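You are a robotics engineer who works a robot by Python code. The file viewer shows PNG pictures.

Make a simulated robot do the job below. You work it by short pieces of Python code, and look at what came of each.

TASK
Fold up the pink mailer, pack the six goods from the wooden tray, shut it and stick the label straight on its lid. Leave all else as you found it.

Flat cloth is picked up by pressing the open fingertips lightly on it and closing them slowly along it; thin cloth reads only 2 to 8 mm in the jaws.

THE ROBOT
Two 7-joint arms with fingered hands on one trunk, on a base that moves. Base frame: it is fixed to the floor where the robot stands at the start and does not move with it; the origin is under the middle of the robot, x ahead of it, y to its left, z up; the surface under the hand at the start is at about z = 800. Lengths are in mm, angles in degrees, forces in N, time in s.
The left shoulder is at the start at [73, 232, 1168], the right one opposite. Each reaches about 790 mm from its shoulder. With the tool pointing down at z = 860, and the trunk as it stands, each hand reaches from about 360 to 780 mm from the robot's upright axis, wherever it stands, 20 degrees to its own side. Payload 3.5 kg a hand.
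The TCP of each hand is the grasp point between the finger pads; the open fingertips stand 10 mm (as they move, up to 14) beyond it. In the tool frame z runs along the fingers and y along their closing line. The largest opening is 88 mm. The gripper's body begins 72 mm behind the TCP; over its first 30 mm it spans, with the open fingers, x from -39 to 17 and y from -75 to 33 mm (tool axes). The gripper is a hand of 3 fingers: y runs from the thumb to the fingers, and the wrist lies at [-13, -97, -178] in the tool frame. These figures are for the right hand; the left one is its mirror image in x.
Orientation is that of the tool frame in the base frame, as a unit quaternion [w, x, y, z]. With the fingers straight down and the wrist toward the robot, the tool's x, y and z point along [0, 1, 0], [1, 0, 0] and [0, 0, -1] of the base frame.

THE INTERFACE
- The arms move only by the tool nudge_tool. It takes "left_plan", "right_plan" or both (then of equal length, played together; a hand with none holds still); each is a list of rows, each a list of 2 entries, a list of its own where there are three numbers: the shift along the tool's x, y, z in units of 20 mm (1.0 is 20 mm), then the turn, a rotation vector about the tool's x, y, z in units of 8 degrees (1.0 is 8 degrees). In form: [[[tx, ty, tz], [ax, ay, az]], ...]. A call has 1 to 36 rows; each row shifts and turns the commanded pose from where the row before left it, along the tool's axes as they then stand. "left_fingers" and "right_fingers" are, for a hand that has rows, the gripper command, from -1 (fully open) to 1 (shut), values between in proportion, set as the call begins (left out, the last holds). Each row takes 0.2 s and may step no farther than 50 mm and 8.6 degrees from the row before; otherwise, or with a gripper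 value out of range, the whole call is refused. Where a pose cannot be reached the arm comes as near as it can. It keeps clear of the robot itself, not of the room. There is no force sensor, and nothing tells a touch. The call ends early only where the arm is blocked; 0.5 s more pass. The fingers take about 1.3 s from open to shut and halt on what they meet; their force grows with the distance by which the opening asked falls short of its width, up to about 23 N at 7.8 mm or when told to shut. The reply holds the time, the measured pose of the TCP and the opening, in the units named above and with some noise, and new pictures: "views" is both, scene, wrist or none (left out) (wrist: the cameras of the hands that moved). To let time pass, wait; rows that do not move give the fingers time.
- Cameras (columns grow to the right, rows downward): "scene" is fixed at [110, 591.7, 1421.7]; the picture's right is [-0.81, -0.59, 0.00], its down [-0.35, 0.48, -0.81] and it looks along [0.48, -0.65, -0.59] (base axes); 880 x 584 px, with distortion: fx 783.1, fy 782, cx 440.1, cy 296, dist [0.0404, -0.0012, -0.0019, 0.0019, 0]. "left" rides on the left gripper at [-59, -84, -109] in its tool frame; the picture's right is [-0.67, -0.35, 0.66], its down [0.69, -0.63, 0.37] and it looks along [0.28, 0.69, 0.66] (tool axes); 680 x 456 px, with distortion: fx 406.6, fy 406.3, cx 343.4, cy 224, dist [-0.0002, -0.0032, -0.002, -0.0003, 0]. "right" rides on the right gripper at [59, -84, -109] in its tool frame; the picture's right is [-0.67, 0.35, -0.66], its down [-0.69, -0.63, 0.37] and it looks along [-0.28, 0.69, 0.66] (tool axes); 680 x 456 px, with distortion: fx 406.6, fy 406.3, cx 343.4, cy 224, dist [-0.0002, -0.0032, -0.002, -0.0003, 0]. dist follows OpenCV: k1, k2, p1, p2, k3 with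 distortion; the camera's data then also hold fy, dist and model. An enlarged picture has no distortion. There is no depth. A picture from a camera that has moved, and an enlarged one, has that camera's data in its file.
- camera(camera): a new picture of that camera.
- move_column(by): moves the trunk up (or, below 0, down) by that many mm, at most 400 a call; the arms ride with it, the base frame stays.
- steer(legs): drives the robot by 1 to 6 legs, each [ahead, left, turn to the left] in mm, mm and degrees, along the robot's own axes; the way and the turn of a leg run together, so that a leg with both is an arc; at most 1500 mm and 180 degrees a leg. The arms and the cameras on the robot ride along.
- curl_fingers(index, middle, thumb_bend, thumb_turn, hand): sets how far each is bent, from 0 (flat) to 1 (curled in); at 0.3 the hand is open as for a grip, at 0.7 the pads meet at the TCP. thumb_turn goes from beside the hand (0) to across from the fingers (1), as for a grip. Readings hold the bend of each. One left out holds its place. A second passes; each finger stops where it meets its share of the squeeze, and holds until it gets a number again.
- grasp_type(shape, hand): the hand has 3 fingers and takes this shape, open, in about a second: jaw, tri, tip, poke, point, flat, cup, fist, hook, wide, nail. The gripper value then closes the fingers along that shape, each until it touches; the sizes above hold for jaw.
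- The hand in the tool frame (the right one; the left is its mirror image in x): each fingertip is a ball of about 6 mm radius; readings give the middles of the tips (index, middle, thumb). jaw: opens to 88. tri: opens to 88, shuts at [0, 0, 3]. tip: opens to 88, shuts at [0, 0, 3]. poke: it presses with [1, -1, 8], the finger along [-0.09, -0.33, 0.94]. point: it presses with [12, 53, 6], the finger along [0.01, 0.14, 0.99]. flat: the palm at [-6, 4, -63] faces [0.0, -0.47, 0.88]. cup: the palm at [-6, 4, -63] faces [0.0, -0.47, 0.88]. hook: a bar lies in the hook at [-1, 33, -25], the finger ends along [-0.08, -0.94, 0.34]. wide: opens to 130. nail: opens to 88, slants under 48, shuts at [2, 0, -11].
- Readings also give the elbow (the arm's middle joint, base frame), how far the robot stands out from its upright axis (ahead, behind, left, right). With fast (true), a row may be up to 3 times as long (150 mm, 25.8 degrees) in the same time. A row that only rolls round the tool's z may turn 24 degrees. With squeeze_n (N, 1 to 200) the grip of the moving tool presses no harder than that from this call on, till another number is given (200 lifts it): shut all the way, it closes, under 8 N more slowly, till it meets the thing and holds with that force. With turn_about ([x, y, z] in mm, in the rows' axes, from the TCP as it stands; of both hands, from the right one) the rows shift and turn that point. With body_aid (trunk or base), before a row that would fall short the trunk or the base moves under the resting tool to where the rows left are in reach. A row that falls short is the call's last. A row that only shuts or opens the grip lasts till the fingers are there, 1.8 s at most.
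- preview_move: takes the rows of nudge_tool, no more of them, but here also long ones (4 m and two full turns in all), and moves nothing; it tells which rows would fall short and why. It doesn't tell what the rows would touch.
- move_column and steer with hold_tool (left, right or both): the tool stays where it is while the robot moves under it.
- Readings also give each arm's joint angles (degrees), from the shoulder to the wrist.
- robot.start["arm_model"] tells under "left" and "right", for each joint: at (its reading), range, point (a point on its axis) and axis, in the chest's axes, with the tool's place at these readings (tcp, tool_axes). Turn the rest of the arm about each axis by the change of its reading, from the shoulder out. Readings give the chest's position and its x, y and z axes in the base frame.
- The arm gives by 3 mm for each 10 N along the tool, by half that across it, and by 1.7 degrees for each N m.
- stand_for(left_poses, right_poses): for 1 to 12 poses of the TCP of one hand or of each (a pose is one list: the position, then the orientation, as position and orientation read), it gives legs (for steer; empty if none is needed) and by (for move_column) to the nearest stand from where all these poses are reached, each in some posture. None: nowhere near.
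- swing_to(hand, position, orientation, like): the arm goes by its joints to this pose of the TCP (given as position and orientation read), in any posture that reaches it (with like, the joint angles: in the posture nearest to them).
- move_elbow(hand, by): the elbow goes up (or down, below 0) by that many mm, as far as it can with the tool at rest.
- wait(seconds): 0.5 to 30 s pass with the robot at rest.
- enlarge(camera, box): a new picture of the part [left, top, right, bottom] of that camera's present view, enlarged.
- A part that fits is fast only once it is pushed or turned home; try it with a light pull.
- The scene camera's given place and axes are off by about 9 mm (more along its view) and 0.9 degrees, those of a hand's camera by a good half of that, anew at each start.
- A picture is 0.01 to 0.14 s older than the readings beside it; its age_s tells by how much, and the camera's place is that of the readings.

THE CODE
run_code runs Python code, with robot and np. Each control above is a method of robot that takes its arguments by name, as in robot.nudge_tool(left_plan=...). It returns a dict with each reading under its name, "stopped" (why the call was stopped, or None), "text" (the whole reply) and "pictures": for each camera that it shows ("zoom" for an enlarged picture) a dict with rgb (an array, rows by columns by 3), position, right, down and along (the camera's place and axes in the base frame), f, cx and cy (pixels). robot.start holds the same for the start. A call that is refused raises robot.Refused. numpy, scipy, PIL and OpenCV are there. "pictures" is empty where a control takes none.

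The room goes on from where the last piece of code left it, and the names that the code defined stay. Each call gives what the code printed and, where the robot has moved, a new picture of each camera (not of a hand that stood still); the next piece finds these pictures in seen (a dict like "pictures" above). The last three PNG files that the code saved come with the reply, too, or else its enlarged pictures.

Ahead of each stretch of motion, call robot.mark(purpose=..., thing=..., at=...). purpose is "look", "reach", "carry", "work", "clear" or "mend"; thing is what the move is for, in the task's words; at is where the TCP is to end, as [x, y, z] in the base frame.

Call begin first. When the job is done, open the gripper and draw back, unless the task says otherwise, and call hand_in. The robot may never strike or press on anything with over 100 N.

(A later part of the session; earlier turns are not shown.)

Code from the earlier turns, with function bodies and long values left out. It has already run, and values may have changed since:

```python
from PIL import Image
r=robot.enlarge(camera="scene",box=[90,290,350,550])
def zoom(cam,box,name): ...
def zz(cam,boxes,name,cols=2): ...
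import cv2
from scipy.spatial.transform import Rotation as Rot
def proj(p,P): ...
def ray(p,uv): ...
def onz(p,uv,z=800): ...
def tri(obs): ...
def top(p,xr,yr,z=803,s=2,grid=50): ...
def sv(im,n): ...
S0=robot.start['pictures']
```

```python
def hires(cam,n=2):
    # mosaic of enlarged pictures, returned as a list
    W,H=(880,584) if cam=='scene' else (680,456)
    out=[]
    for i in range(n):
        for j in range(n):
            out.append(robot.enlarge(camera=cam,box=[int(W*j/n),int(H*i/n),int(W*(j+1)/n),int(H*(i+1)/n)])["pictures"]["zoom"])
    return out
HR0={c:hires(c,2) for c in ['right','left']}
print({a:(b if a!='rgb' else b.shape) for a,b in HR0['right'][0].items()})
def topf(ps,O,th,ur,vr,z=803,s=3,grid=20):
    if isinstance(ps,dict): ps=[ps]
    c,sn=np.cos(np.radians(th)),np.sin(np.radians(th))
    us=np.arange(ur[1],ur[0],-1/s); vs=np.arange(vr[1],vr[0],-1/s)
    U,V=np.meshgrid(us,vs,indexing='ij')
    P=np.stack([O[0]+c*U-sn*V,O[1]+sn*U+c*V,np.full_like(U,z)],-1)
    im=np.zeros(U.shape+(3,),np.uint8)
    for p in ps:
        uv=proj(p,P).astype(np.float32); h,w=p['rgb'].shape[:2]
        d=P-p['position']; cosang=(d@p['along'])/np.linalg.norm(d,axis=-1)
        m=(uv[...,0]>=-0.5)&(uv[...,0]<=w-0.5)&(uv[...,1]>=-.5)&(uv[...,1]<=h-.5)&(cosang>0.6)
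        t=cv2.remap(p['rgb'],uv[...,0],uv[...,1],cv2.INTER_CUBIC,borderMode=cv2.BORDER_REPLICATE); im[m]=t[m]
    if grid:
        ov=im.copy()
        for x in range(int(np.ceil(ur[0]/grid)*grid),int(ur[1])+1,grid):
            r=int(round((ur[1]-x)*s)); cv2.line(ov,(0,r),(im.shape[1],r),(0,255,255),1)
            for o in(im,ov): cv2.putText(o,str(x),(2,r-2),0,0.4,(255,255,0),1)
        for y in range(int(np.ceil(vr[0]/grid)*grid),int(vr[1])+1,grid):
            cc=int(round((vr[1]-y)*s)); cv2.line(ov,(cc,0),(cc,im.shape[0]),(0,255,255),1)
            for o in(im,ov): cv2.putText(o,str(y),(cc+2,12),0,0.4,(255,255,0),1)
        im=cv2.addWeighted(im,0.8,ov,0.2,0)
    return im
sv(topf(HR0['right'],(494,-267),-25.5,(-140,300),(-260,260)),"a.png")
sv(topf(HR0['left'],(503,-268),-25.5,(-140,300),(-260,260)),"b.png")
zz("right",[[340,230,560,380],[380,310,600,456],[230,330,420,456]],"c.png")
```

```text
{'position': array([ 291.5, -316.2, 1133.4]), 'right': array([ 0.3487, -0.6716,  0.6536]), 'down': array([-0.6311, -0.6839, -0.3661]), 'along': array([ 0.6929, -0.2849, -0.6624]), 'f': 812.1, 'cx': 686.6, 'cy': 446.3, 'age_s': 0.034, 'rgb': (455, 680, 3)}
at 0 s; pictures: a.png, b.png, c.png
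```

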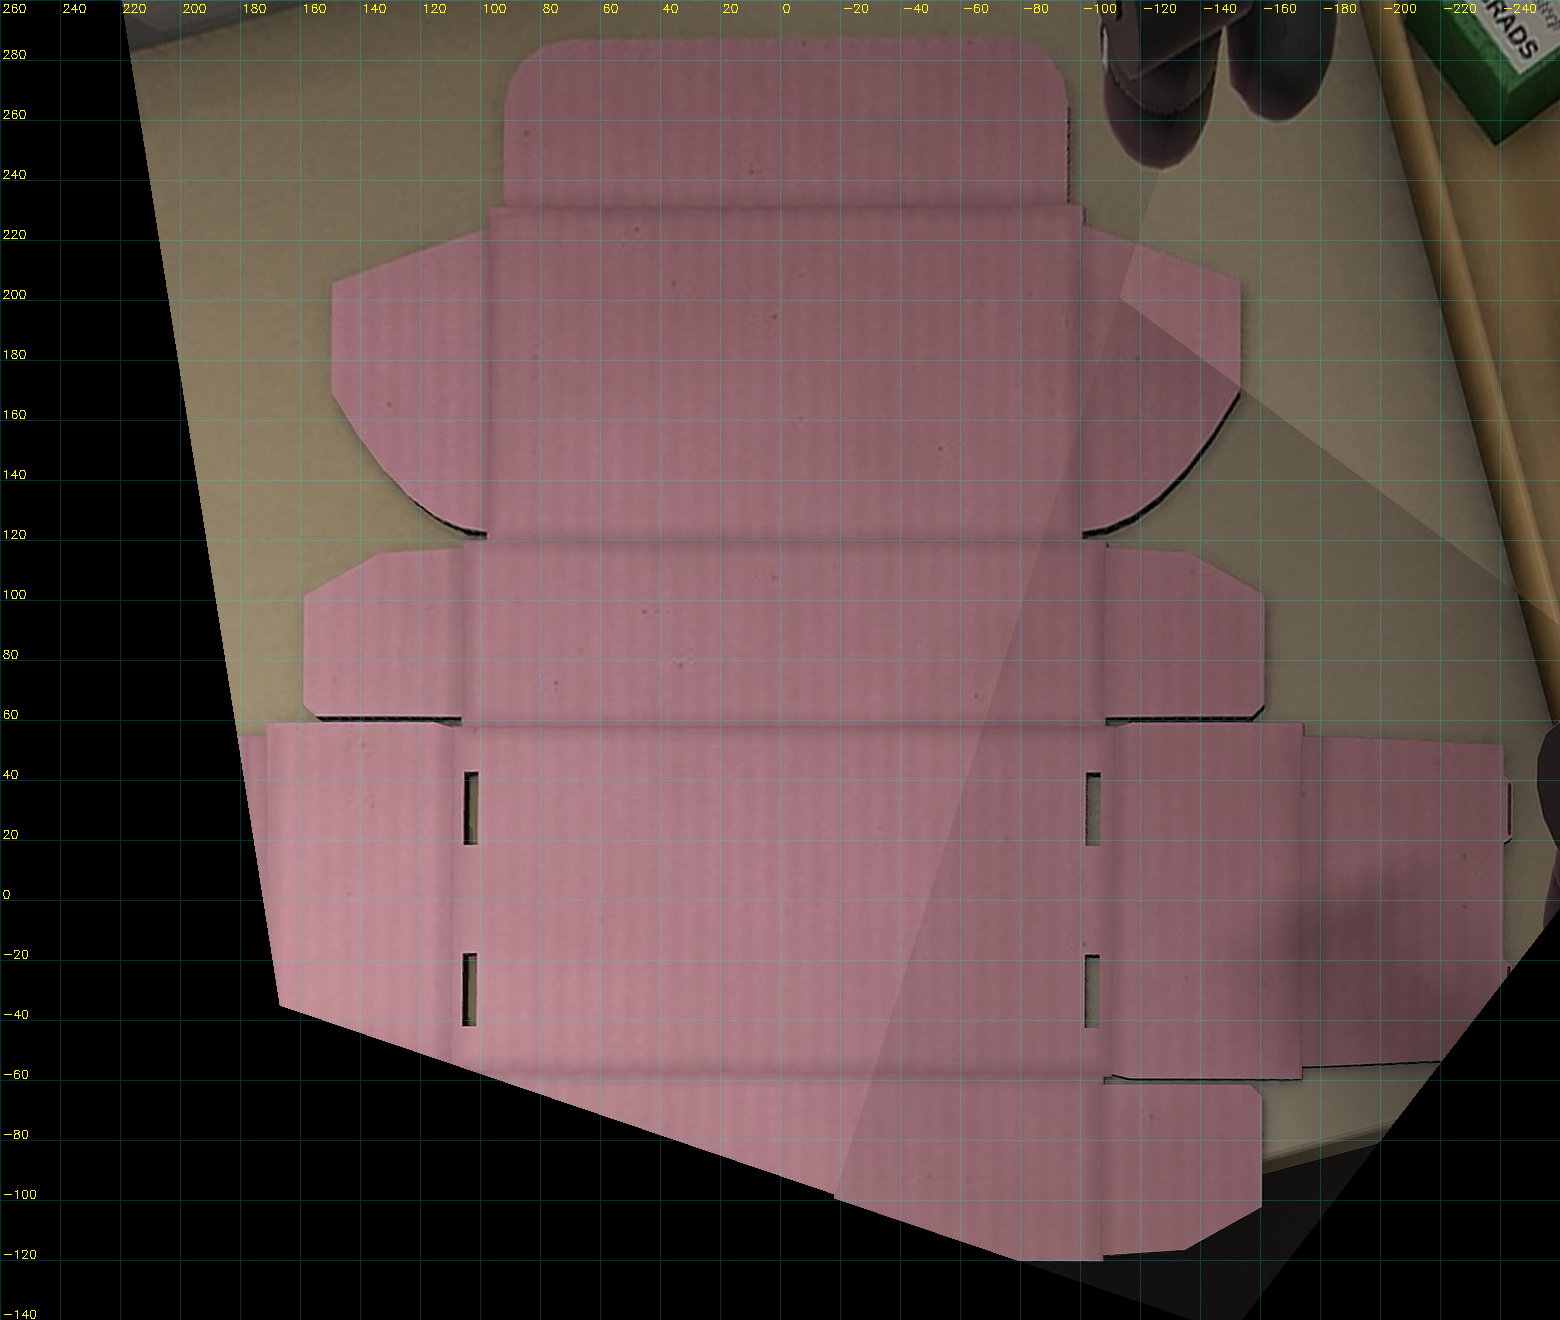

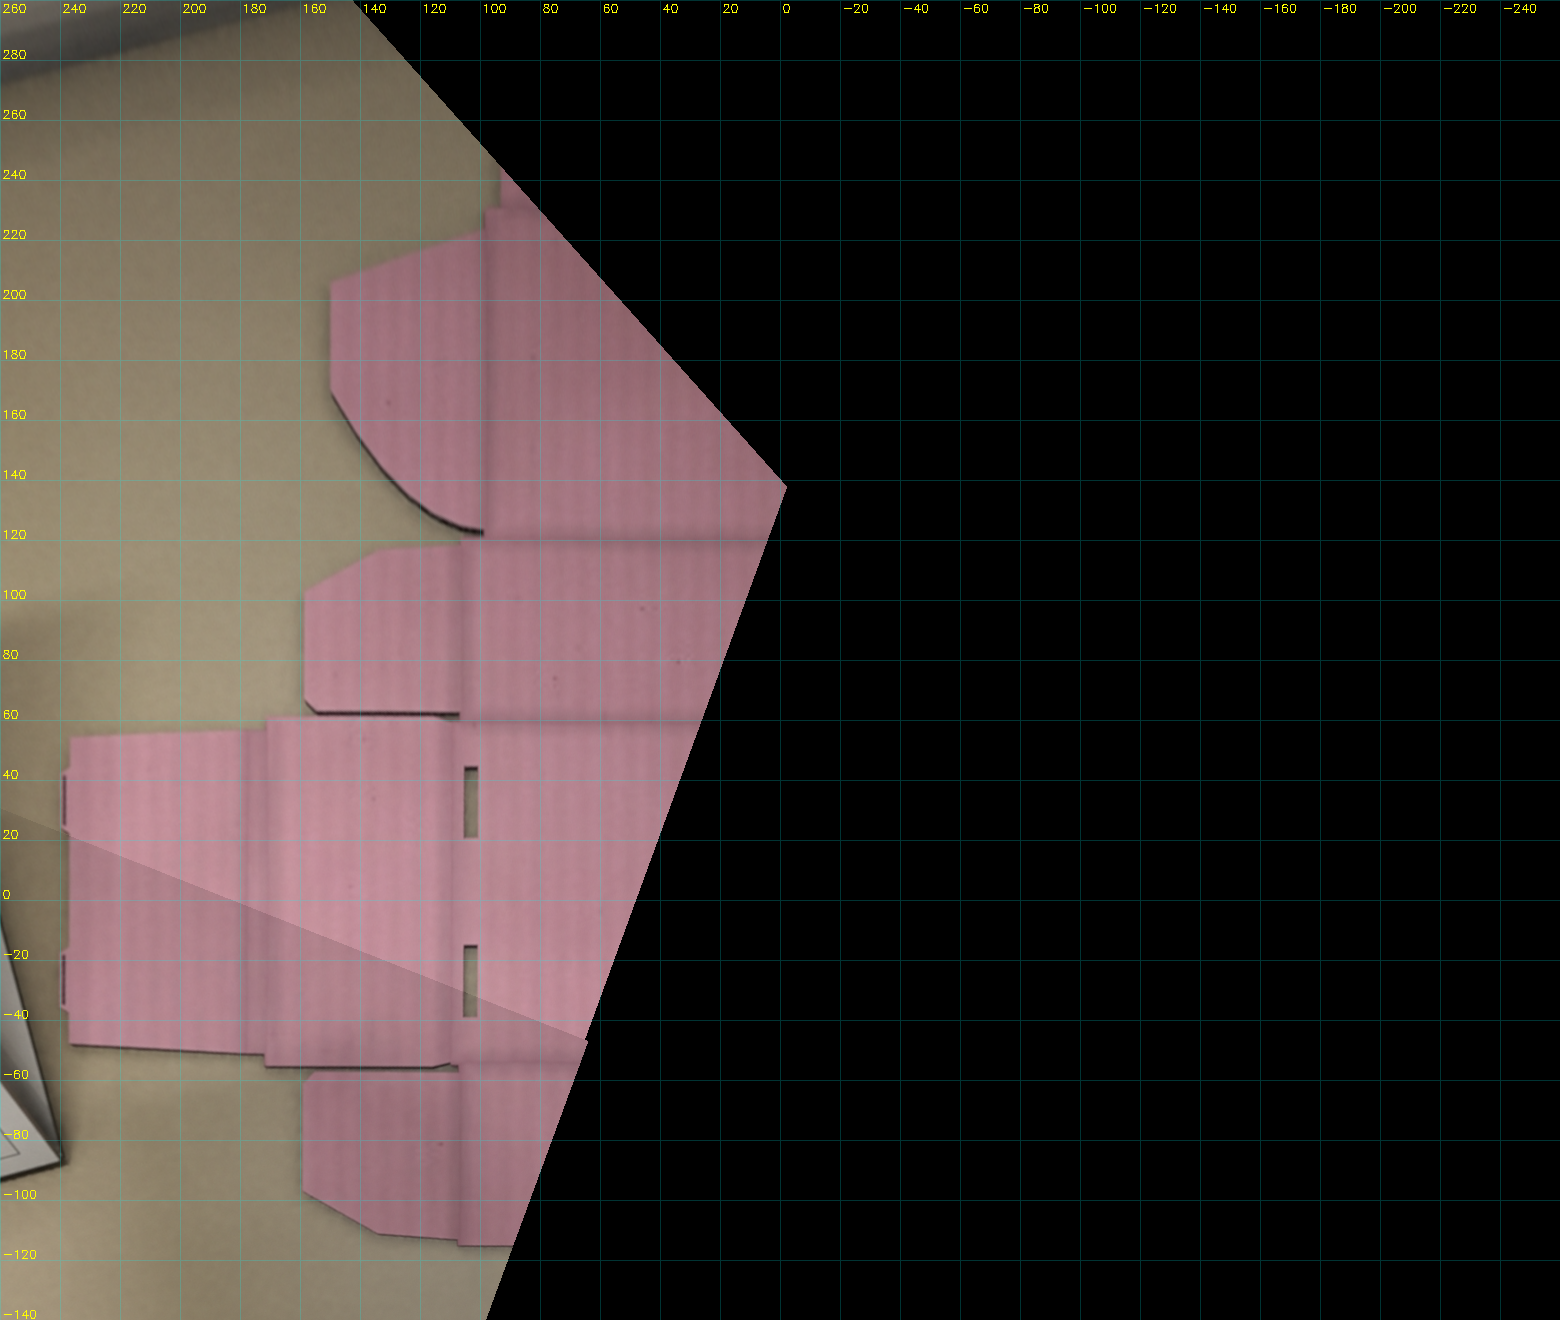

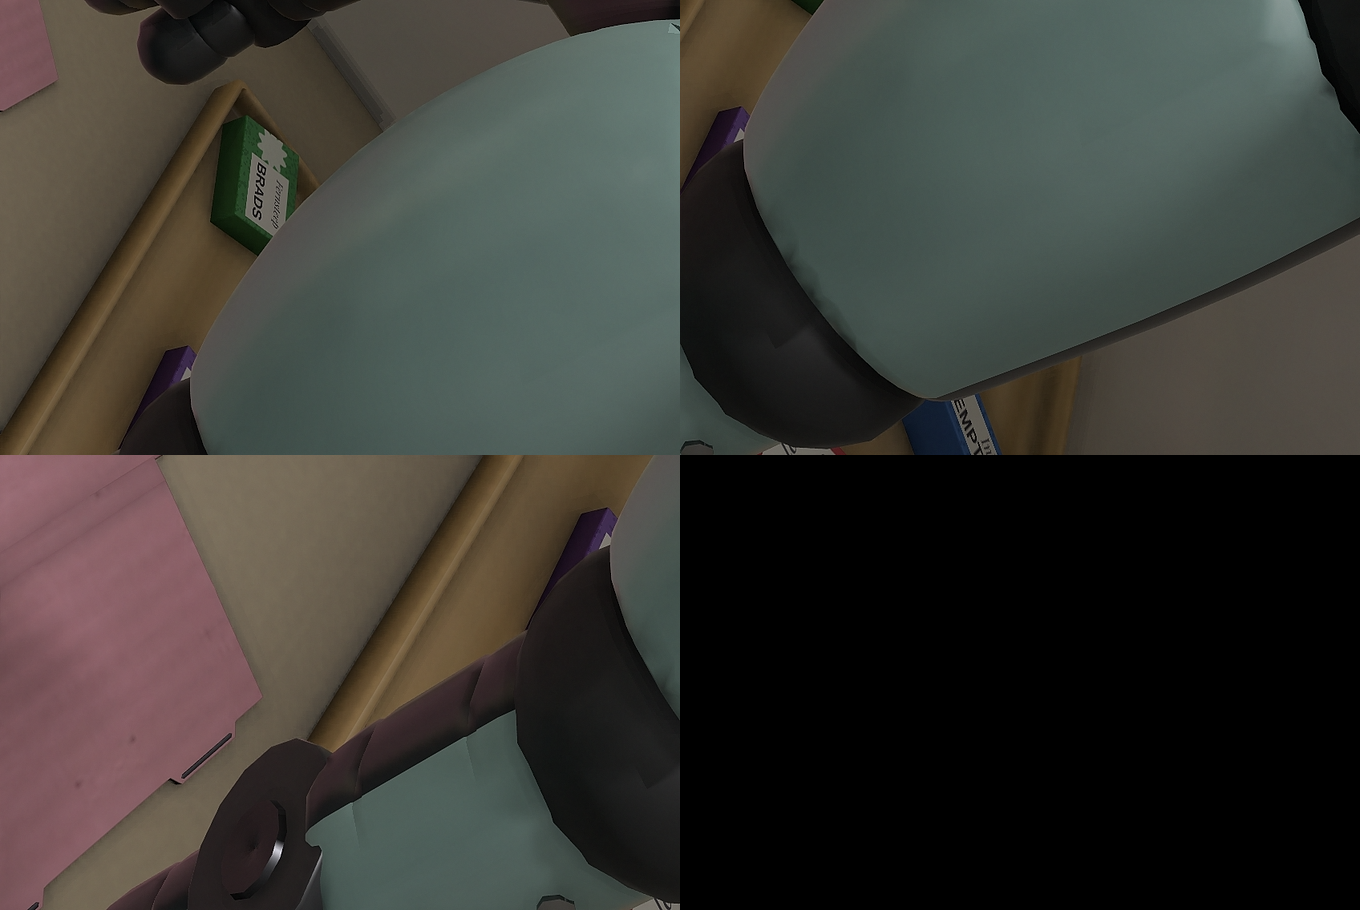

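```python
sc=S0['scene']
for n,uv in dict(tab_corner=(830,172),tray_corner_top=(783,154),card_fr=(462,349),card_fl=(142,543),card_bl=(60,436),edgeL=(300,560)).items():
    print(n,onz(sc,uv,800).round(0))
print('card top right',tri([(sc,(377,109)),(S0['left'],(177,61))]))
print('card fr',tri([(sc,(462,349)),(S0['left'],(453,339))]))
AM=robot.start['arm_model']
def rotv(v): return Rot.from_rotvec(v).as_matrix()
def q2R(q): return Rot.from_quat([q[1],q[2],q[3],q[0]]).as_matrix()
def R2q(R):
    x,y,z,w=Rot.from_matrix(R).as_quat(); return [float(w),float(x),float(y),float(z)]
def fk(h,q,chest):
    m=AM[h]; R=np.eye(3); t=np.zeros(3); pts=[];axs=[]
    for i in range(7):
        a=np.array(m['axis'][i]);a/=np.linalg.norm(a);p=np.array(m['point'][i])
        pts.append(R@p+t);axs.append(R@a)
        Ri=rotv(a*np.radians(q[i]-m['at'][i])); t=R@(p-Ri@p)+t; R=R@Ri
    T=np.array(m['tool_axes']).T; U,_,Vt=np.linalg.svd(T);T=U@Vt
    cp,cR=chest
    return cR@(R@np.array(m['tcp'])+t)+cp, cR@R@T, np.array(pts)@cR.T+cp, np.array(axs)@cR.T
def chest_of(r): return np.array(r['chest position']),np.array(r['chest axes']).T
ch0=chest_of(robot.start)
for h in['left','right']:
    p,R,pts,axs=fk(h,robot.start[h+'_joint angles'],ch0); print(h,p.round(1),R.round(2),pts.round(0),robot.start[h+'_elbow'])
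    p,R,pts,axs=fk(h,[0]*7,ch0); print('zero',p.round(1),R.round(2),pts.round(0),axs.round(2))
```

```text
tab_corner [ 291. -757.  800.]
tray_corner_top [ 375. -780.  800.]
card_fr [523. -16. 800.]
card_fl [603. 390. 800.]
card_bl [787. 357. 800.]
edgeL [471. 317. 800.]
card top right (array([ 665.24338652,  -43.3109325 , 1066.18965176]), [0.7879818537417064, 0.7879818537421046])
card fr (array([524.76421002, -14.02114601, 802.76044297]), [2.956432644776752, 2.956432644776841])
left [ 460.5  -58.1 1023.6] [[ 0.  1.  0.]
 [ 1. -0.  0.]
 [ 0.  0. -1.]] [[  51.  172. 1144.]
 [  73.  231. 1168.]
 [ 156.  240. 1201.]
 [ 357.  233. 1272.]
 [ 377.  141. 1255.]
 [ 363.  -45. 1201.]
 [ 396.  -45. 1157.]] [359.9, 234.9, 1271.9]
zero [-88.1 226.9 368.4] [[ 0.    0.71 -0.71]
 [ 1.   -0.   -0.  ]
 [-0.   -0.71 -0.71]] [[  51.  172. 1144.]
 [  51.  240. 1144.]
 [  39.  240. 1054.]
 [  38.  240.  842.]
 [  -4.  240.  755.]
 [ -31.  240.  563.]
 [ -38.  240.  508.]] [[-0.04 -0.96 -0.29]
 [ 0.99  0.   -0.14]
 [ 0.14  0.    0.99]
 [ 0.   -1.    0.  ]
 [ 0.14  0.    0.99]
 [ 0.07 -0.87  0.5 ]
 [ 0.14  0.    0.99]]
right [ 371.3 -374.3 1026.7] [[ 0.  1.  0.]
 [ 1. -0.  0.]
 [ 0.  0. -1.]] [[  51. -174. 1144.]
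 [  59. -241. 1144.]
 [  48. -294. 1216.]
 [  51. -429. 1380.]
 [ 134. -428. 1333.]
 [ 274. -387. 1204.]
 [ 307. -387. 1160.]] [49.2, -428.5, 1382.4]
zero [ -88.1 -228.5  368.2] [[ 0.    0.71 -0.71]
 [ 1.   -0.    0.  ]
 [-0.   -0.71 -0.71]] [[  51. -174. 1144.]
 [  51. -241. 1144.]
 [  39. -241. 1054.]
 [  38. -241.  841.]
 [  -4. -241.  755.]
 [ -31. -241.  562.]
 [ -38. -241.  508.]] [[ 0.04 -0.96  0.29]
 [-0.99  0.    0.14]
 [-0.14 -0.   -0.99]
 [ 0.   -1.   -0.  ]
 [-0.14  0.   -0.99]
 [-0.07 -0.87 -0.5 ]
 [-0.14  0.   -0.99]]
at 0 s; pictures: none, as the robot has not moved
```

```python
zz("scene",[[670,10,850,130],[740,90,800,130],[670,60,740,110],[465,155,525,195]],"a.png")
zz("right",[[350,170,470,270],[250,380,370,456]],"b.png")
zz("left",[[250,150,370,240],[340,350,470,440]],"c.png")
```

```text
at 0 s; pictures: a.png, b.png, c.png
```

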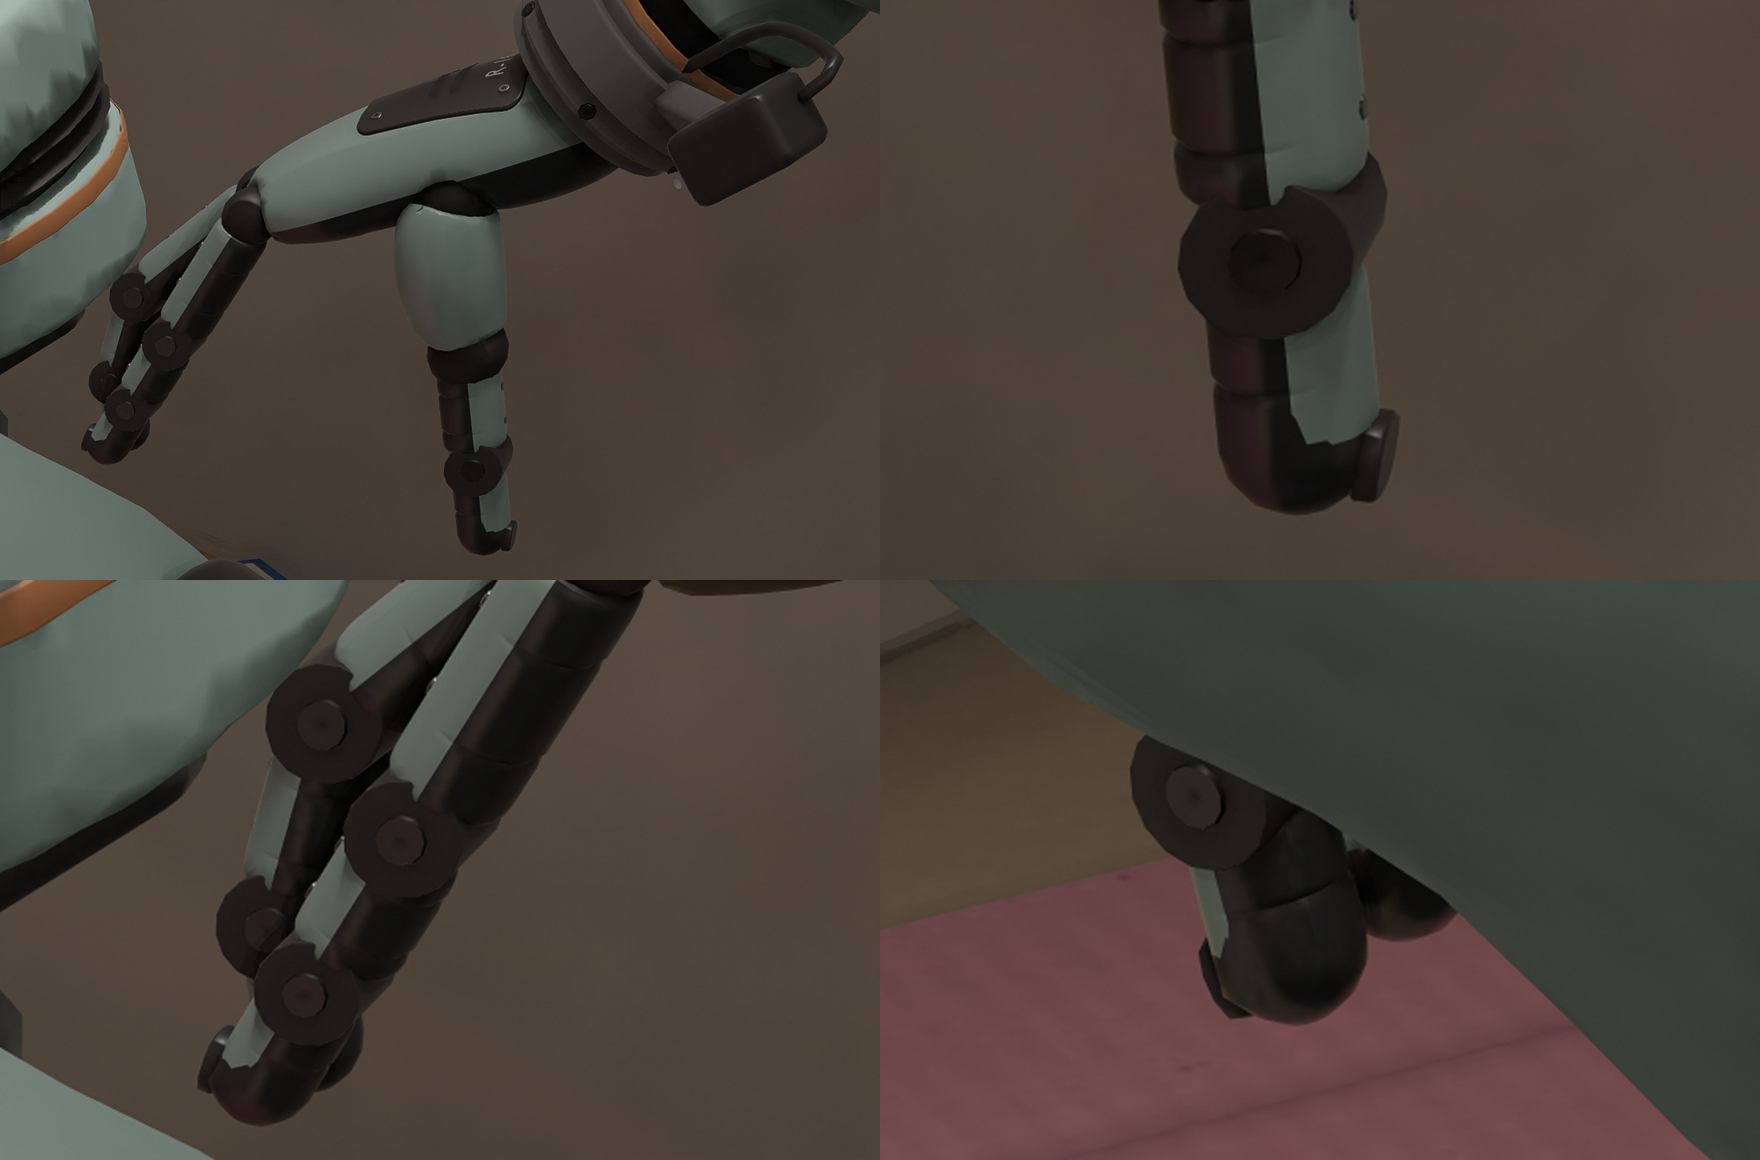

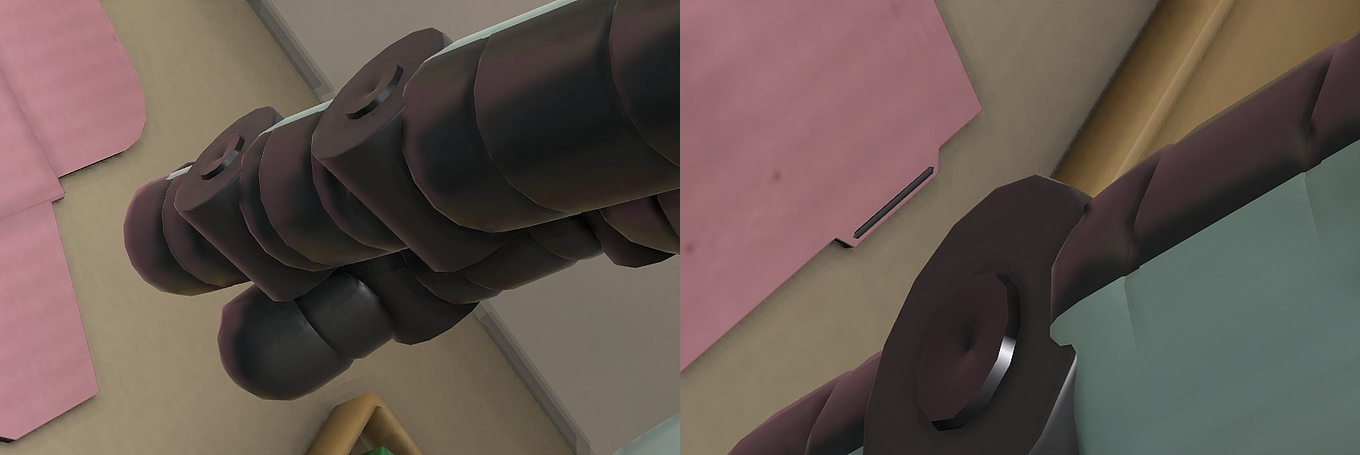

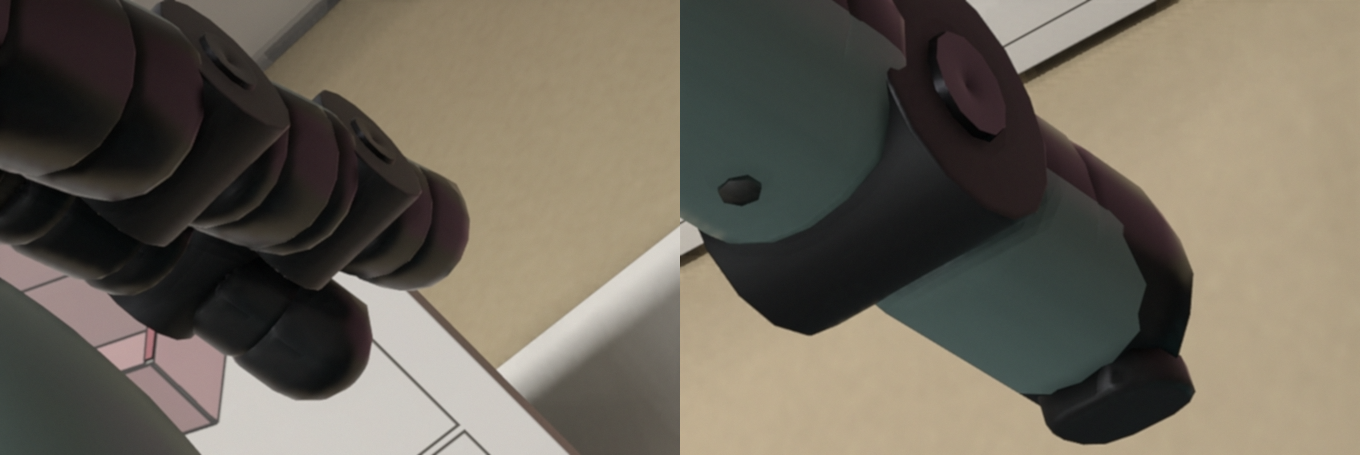

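```python
pz=robot.enlarge(camera="scene",box=[670,10,850,130])["pictures"]["zoom"]
pr=np.array(robot.start['right_position']); Rr=q2R(robot.start['right_orientation'])
def intool(p,uv,x):
    o=Rr.T@(p['position']-pr); d=Rr.T@ray(p,uv); return o+d*(x-o[0])/d[0]
for n,uv,x in [('itip',(110,444),5),('iDIP',(123,411),12),('iPIP',(167,347),13),('iMCP',(243,211),13),('mDIP',(103,382),-2),('mPIP',(129,297),-2),('ttip',(483,535),0),('tIP',(471,471),7),('tMCP',(466,362),0),('tCMC',(450,205),0),('cam',(750,140),59),('wristring',(600,85),-13),('backhand',(400,95),0),('palm',(350,243),0)]:
    print(n,intool(pz,uv,x).round(1))
# table edge
for k,uvs in dict(scene=[(300,560),(400,497),(500,415)],).items(): pass
sv(topf(S0['scene'],(0,0),-11.6,(350,900),(-750,550),z=800,s=1.2,grid=50),"a.png")
sv(np.hstack([topf(HR0['left'],(0,0),-11.6,(370,560),(-100,150),z=800,s=3,grid=10),topf(HR0['right'],(0,0),-11.6,(370,560),(-450,-200),z=800,s=3,grid=10)]),"b.png")
```

```text
itip [ 5.  47.1  3.2]
iDIP [12.  43.1 -9.2]
iPIP [ 13.   34.8 -28.9]
iMCP [ 13.   22.8 -66.9]
mDIP [ -2.   54.5 -10. ]
mPIP [ -2.   52.  -33.7]
ttip [  0.  -50.7   4.9]
tIP [  7.  -45.4 -13.3]
tMCP [  0.  -36.  -37.4]
tCMC [  0.  -23.  -74.4]
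cam [  59.   -97.1 -120.8]
wristring [ -13.   -47.4 -105. ]
backhand [  0.   -5.1 -97.9]
palm [  0.   -1.3 -60.2]
at 0 s; pictures: a.png, b.png
```

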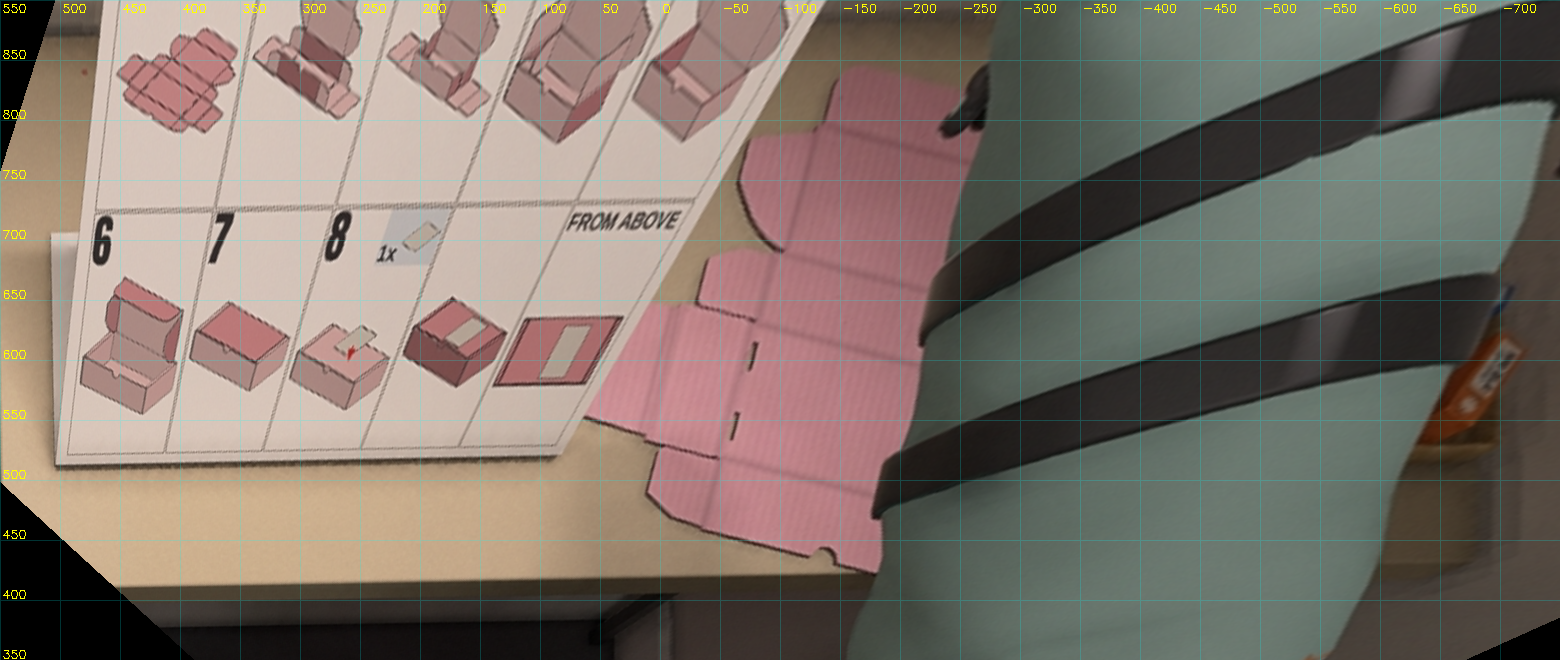

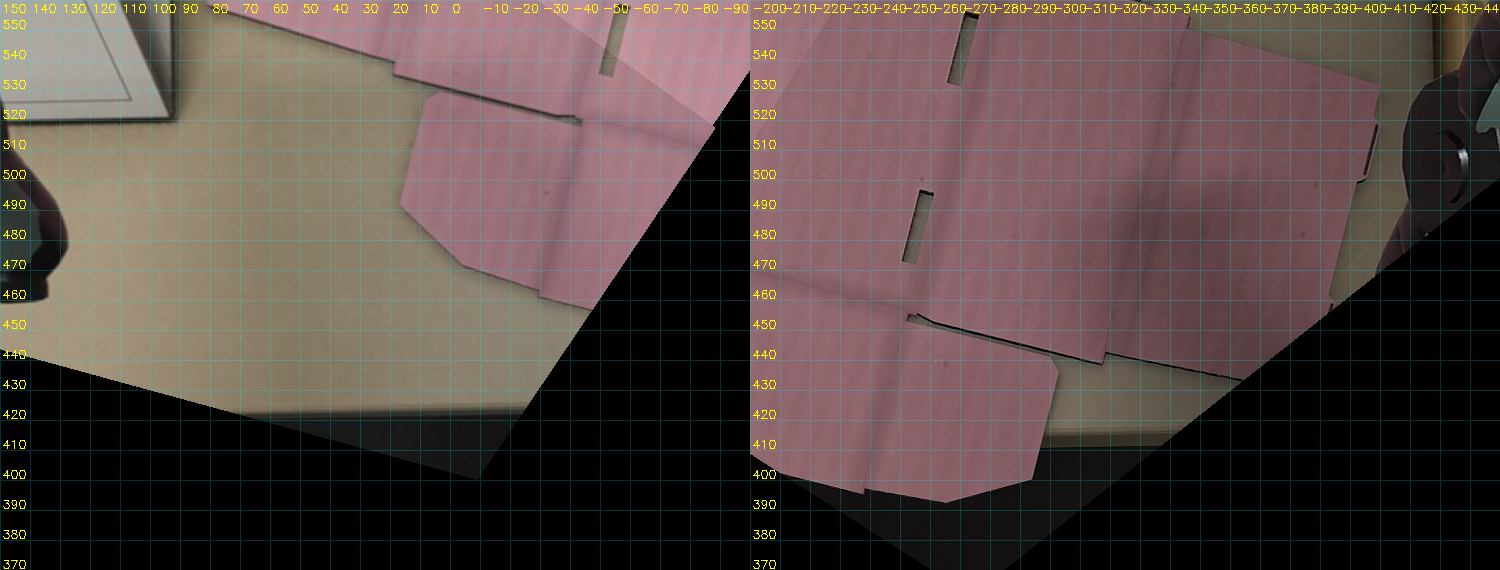

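```python
from scipy.optimize import least_squares
from scipy.spatial.transform import Slerp
def Rz(d): return rotv(np.array([0,0,np.radians(d)]))
def Rx(d): return rotv(np.array([np.radians(d),0,0]))
def Ry(d): return rotv(np.array([0,np.radians(d),0]))
TH=-10.6
RT=Rz(TH)              # table frame -> base
def T2B(p): return RT@np.asarray(p,float)
def B2T(p): return np.asarray(p,float)@RT
R0=np.array([[0,1,0],[1,0,0],[0,0,-1.]])
def ori(yaw=0,pitch=0,roll=0):
    # in table frame: start fingers down; roll about the hand's forward axis, pitch>0 swings fingers forward/up, yaw about vertical
    return Rz(yaw)@Ry(-pitch)@Rx(roll)@R0
def ik(h,p,R,chest,q0,elbow=None,w=0.02):
    lo,hi=np.array(AM[h]['range']).T
    def f(q):
        pp,RR,pts,_=fk(h,q,chest)
        e=[pp-p,Rot.from_matrix(RR@R.T).as_rotvec()*200]
        e.append((pts[3]-elbow)*w if elbow is not None else (q-q0)*0.003)
        return np.concatenate(e)
    s=least_squares(f,np.clip(q0,lo+1,hi-1),bounds=(lo,hi))
    pp,RR,pts,_=fk(h,s.x,chest)
    return s.x,np.linalg.norm(s.fun[:6]),pts
def chest_for(n,t,head,dz=0):
    Rb=Rz(head); b=T2B([n,t,0]); return b+Rb@(ch0[0]+[-2,0,dz]),Rb@ch0[1]
rng=np.random.default_rng(0)
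def postures(h,p,R,chest,N=25,drop=True):
    lo,hi=np.array(AM[h]['range']).T; out=[]
    sh=fk(h,[0]*7,chest)[2][1]; side=chest[1][:,1]*(1 if h=='left' else -1)
    for i in range(N):
        q,e,pts=ik(h,p,R,chest,lo+(hi-lo)*rng.random(7),elbow=sh+side*130+[0,0,-300],w=0.004)
        if e<2 and not any(np.abs(q-o[0]).max()<15 for o in out): out.append((q,B2T(pts[3])))
    return out
for h,p,o in [('left',(540,-110,830),ori(-30,0)),('right',(510,-240,830),ori(20,0))]:
    for q,e in postures(h,T2B(p),RT@o,chest_for(-40,-80,-16)): print(h,q.round(0),e.round(0))
```

```text
left [ 47.   6. -21.  81.  42. -91.  37.] [248. 121. 924.]
left [  62.   28.  -53.   82. -164.   75. -164.] [ 309.  192. 1002.]
left [ 46.   2. -16.  81. 164.  92. 159.] [238. 105. 918.]
right [ 39.  14. -15.  93.  50. -95.  32.] [ 173. -383.  906.]
right [  52.   38.  -45.   93. -162.   76. -172.] [ 209. -475.  987.]
right [ 37.   5.  -6.  92. 164.  99. 144.] [ 165. -341.  894.]
at 0 s; pictures: none, as the robot has not moved
```

```python
ST=dict(robot.start); CMD={}
def sync(h,r=None):
    r=r or ST; CMD[h]=(B2T(r[h+'_position']),RT.T@q2R(r[h+'_orientation']))
def upd(r):
    for k,v in r.items():
        if k not in('pictures','text'): ST[k]=v
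    return r
def meas(h): return B2T(ST[h+'_position']),RT.T@q2R(ST[h+'_orientation'])
def tips(h):
    p,R=meas(h); return p+np.array(ST[h+'_fingertips'])@R.T
def rep(hs=('left','right')):
    if ST.get('stopped'): print('STOPPED',ST['stopped'])
    for h in hs:
        p,R=meas(h); cp,cR=CMD[h]
        print(h,'T',p.round(1),'err',(p-cp).round(1),'rot',np.degrees(Rot.from_matrix(R@cR.T).as_rotvec()).round(1),'gap',ST[h+'_finger_gap'],'bend',ST[h+'_bend'],'\n   tips',tips(h).round(1).tolist(),'q',np.round(ST[h+'_joint angles']).astype(int).tolist(),'elb',B2T(ST[h+'_elbow']).round(0))
def mark(purpose,thing,at): robot.mark(purpose=purpose,thing=thing,at=[float(round(x,1)) for x in T2B(at)])
mark('reach','pink mailer',(280,-170,1021))
r=upd(robot.steer(legs=[[-110,-100,-10.6]])); print(r['text'])
sync('left');sync('right');rep()
```

```text
time: 1.9
left_position: [327.9, -228.1, 1021.5]
left_orientation: [-0.001, 0.768, 0.64, 0.002]
left_finger_gap: 87.7
left_shape: jaw
left_bend: [0.3, 0.3, 0.3, 0.97]
left_fingertips: [[-4.8, 48.7, 2.3], [9.0, 49.6, 3.5], [0.4, -49.4, 1.2]]
left_joint angles: [116.8, 31.0, -88.6, 105.2, -138.3, 95.5, -105.6]
left_elbow: [278.4, 77.9, 1274.1]
right_position: [182.3, -522.6, 1024.7]
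right_orientation: [-0.001, 0.769, 0.64, 0.0]
right_finger_gap: 87.7
right_shape: jaw
right_bend: [0.3, 0.3, 0.3, 0.97]
right_fingertips: [[5.1, 48.8, 2.0], [-8.8, 50.0, 2.7], [0.0, -50.3, 0.1]]
right_joint angles: [21.9, 144.5, -32.2, 137.4, 93.8, -18.6, 55.4]
right_elbow: [-144.5, -516.0, 1379.0]
trunk travel left (down, up): [-225.0, 230.0]
robot x, y, heading: [-121.1, -91.3, -10.4]
stands out: [527.0, 262.0, 307.0, 502.0]
chest position: [-105.3, -90.2, 1148.2]
chest axes: [[0.9737, -0.1787, -0.1415], [0.1807, 0.9835, 0.0016], [0.1389, -0.0272, 0.9899]]
left T [ 364.3 -163.9 1021.5] err [0. 0. 0.] rot [0. 0. 0.] gap 87.7 bend [0.3, 0.3, 0.3, 0.97] 
   tips [[413.0, -168.5, 1019.2], [413.8, -154.7, 1018.1], [314.9, -163.7, 1020.3]] q [117, 31, -89, 105, -138, 96, -106] elb [ 259.  128. 1274.]
right T [ 275.3 -480.1 1024.7] err [0. 0. 0.] rot [0. 0. 0.] gap 87.7 bend [0.3, 0.3, 0.3, 0.97] 
   tips [[324.1, -474.9, 1022.6], [325.3, -488.8, 1021.9], [225.0, -480.3, 1024.7]] q [22, 144, -32, 137, 94, -19, 55] elb [ -47. -534. 1379.]
at 2 s; pictures: scene, right, left
```

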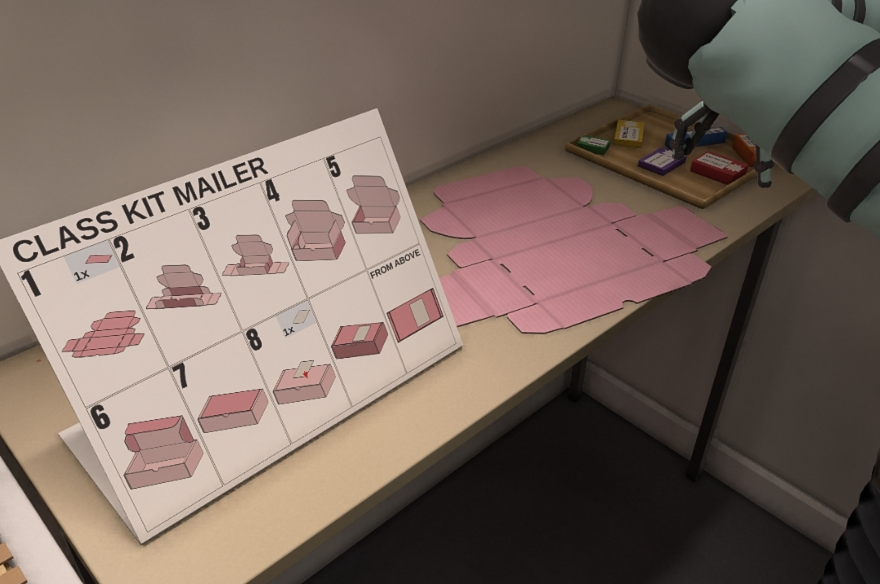

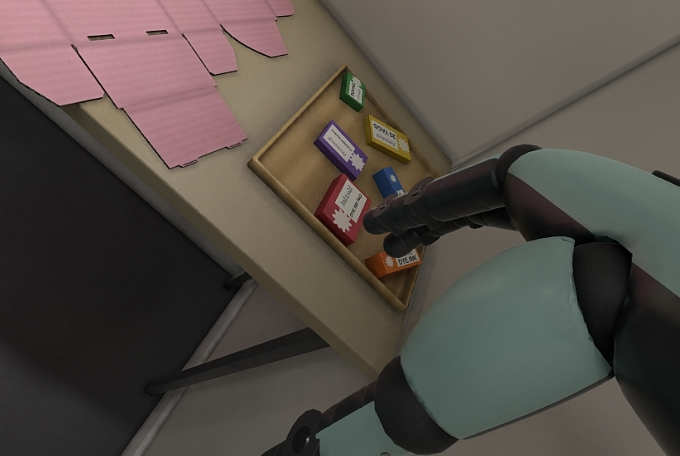

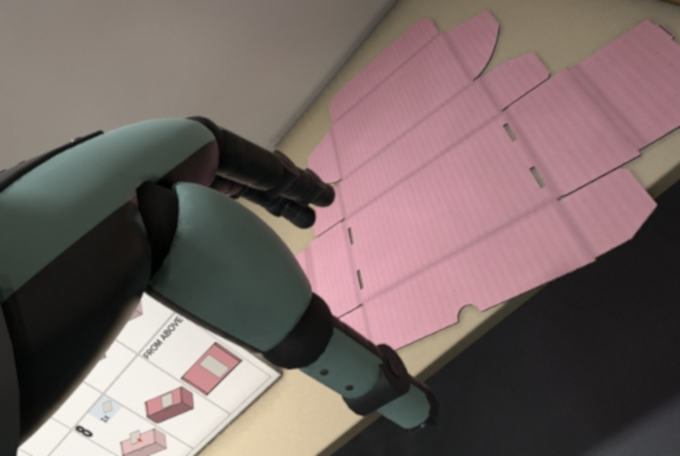

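```python
S1=dict(seen); HR1={c:hires(c,2) for c in ['right','left']}
HS1=[robot.enlarge(camera='scene',box=b)["pictures"]["zoom"] for b in [[410,150,590,270],[570,150,750,270],[410,240,590,360],[570,240,750,360],[550,90,790,220]]]
zz("scene",[[550,90,790,220],[0,400,270,584],[0,290,180,410],[380,80,660,260]],"a.png")
HT1=robot.enlarge(camera='right',box=[230,50,480,320])["pictures"]["zoom"]
zz("right",[[280,55,460,175],[290,160,470,290],[400,0,680,186],[400,270,680,456]],"b.png")
sv(topf(HR1['right'],(0,0),TH,(380,900),(-720,-200),z=800,s=2,grid=50),"c.png")
```

```text
at 2 s; pictures: a.png, b.png, c.png
```

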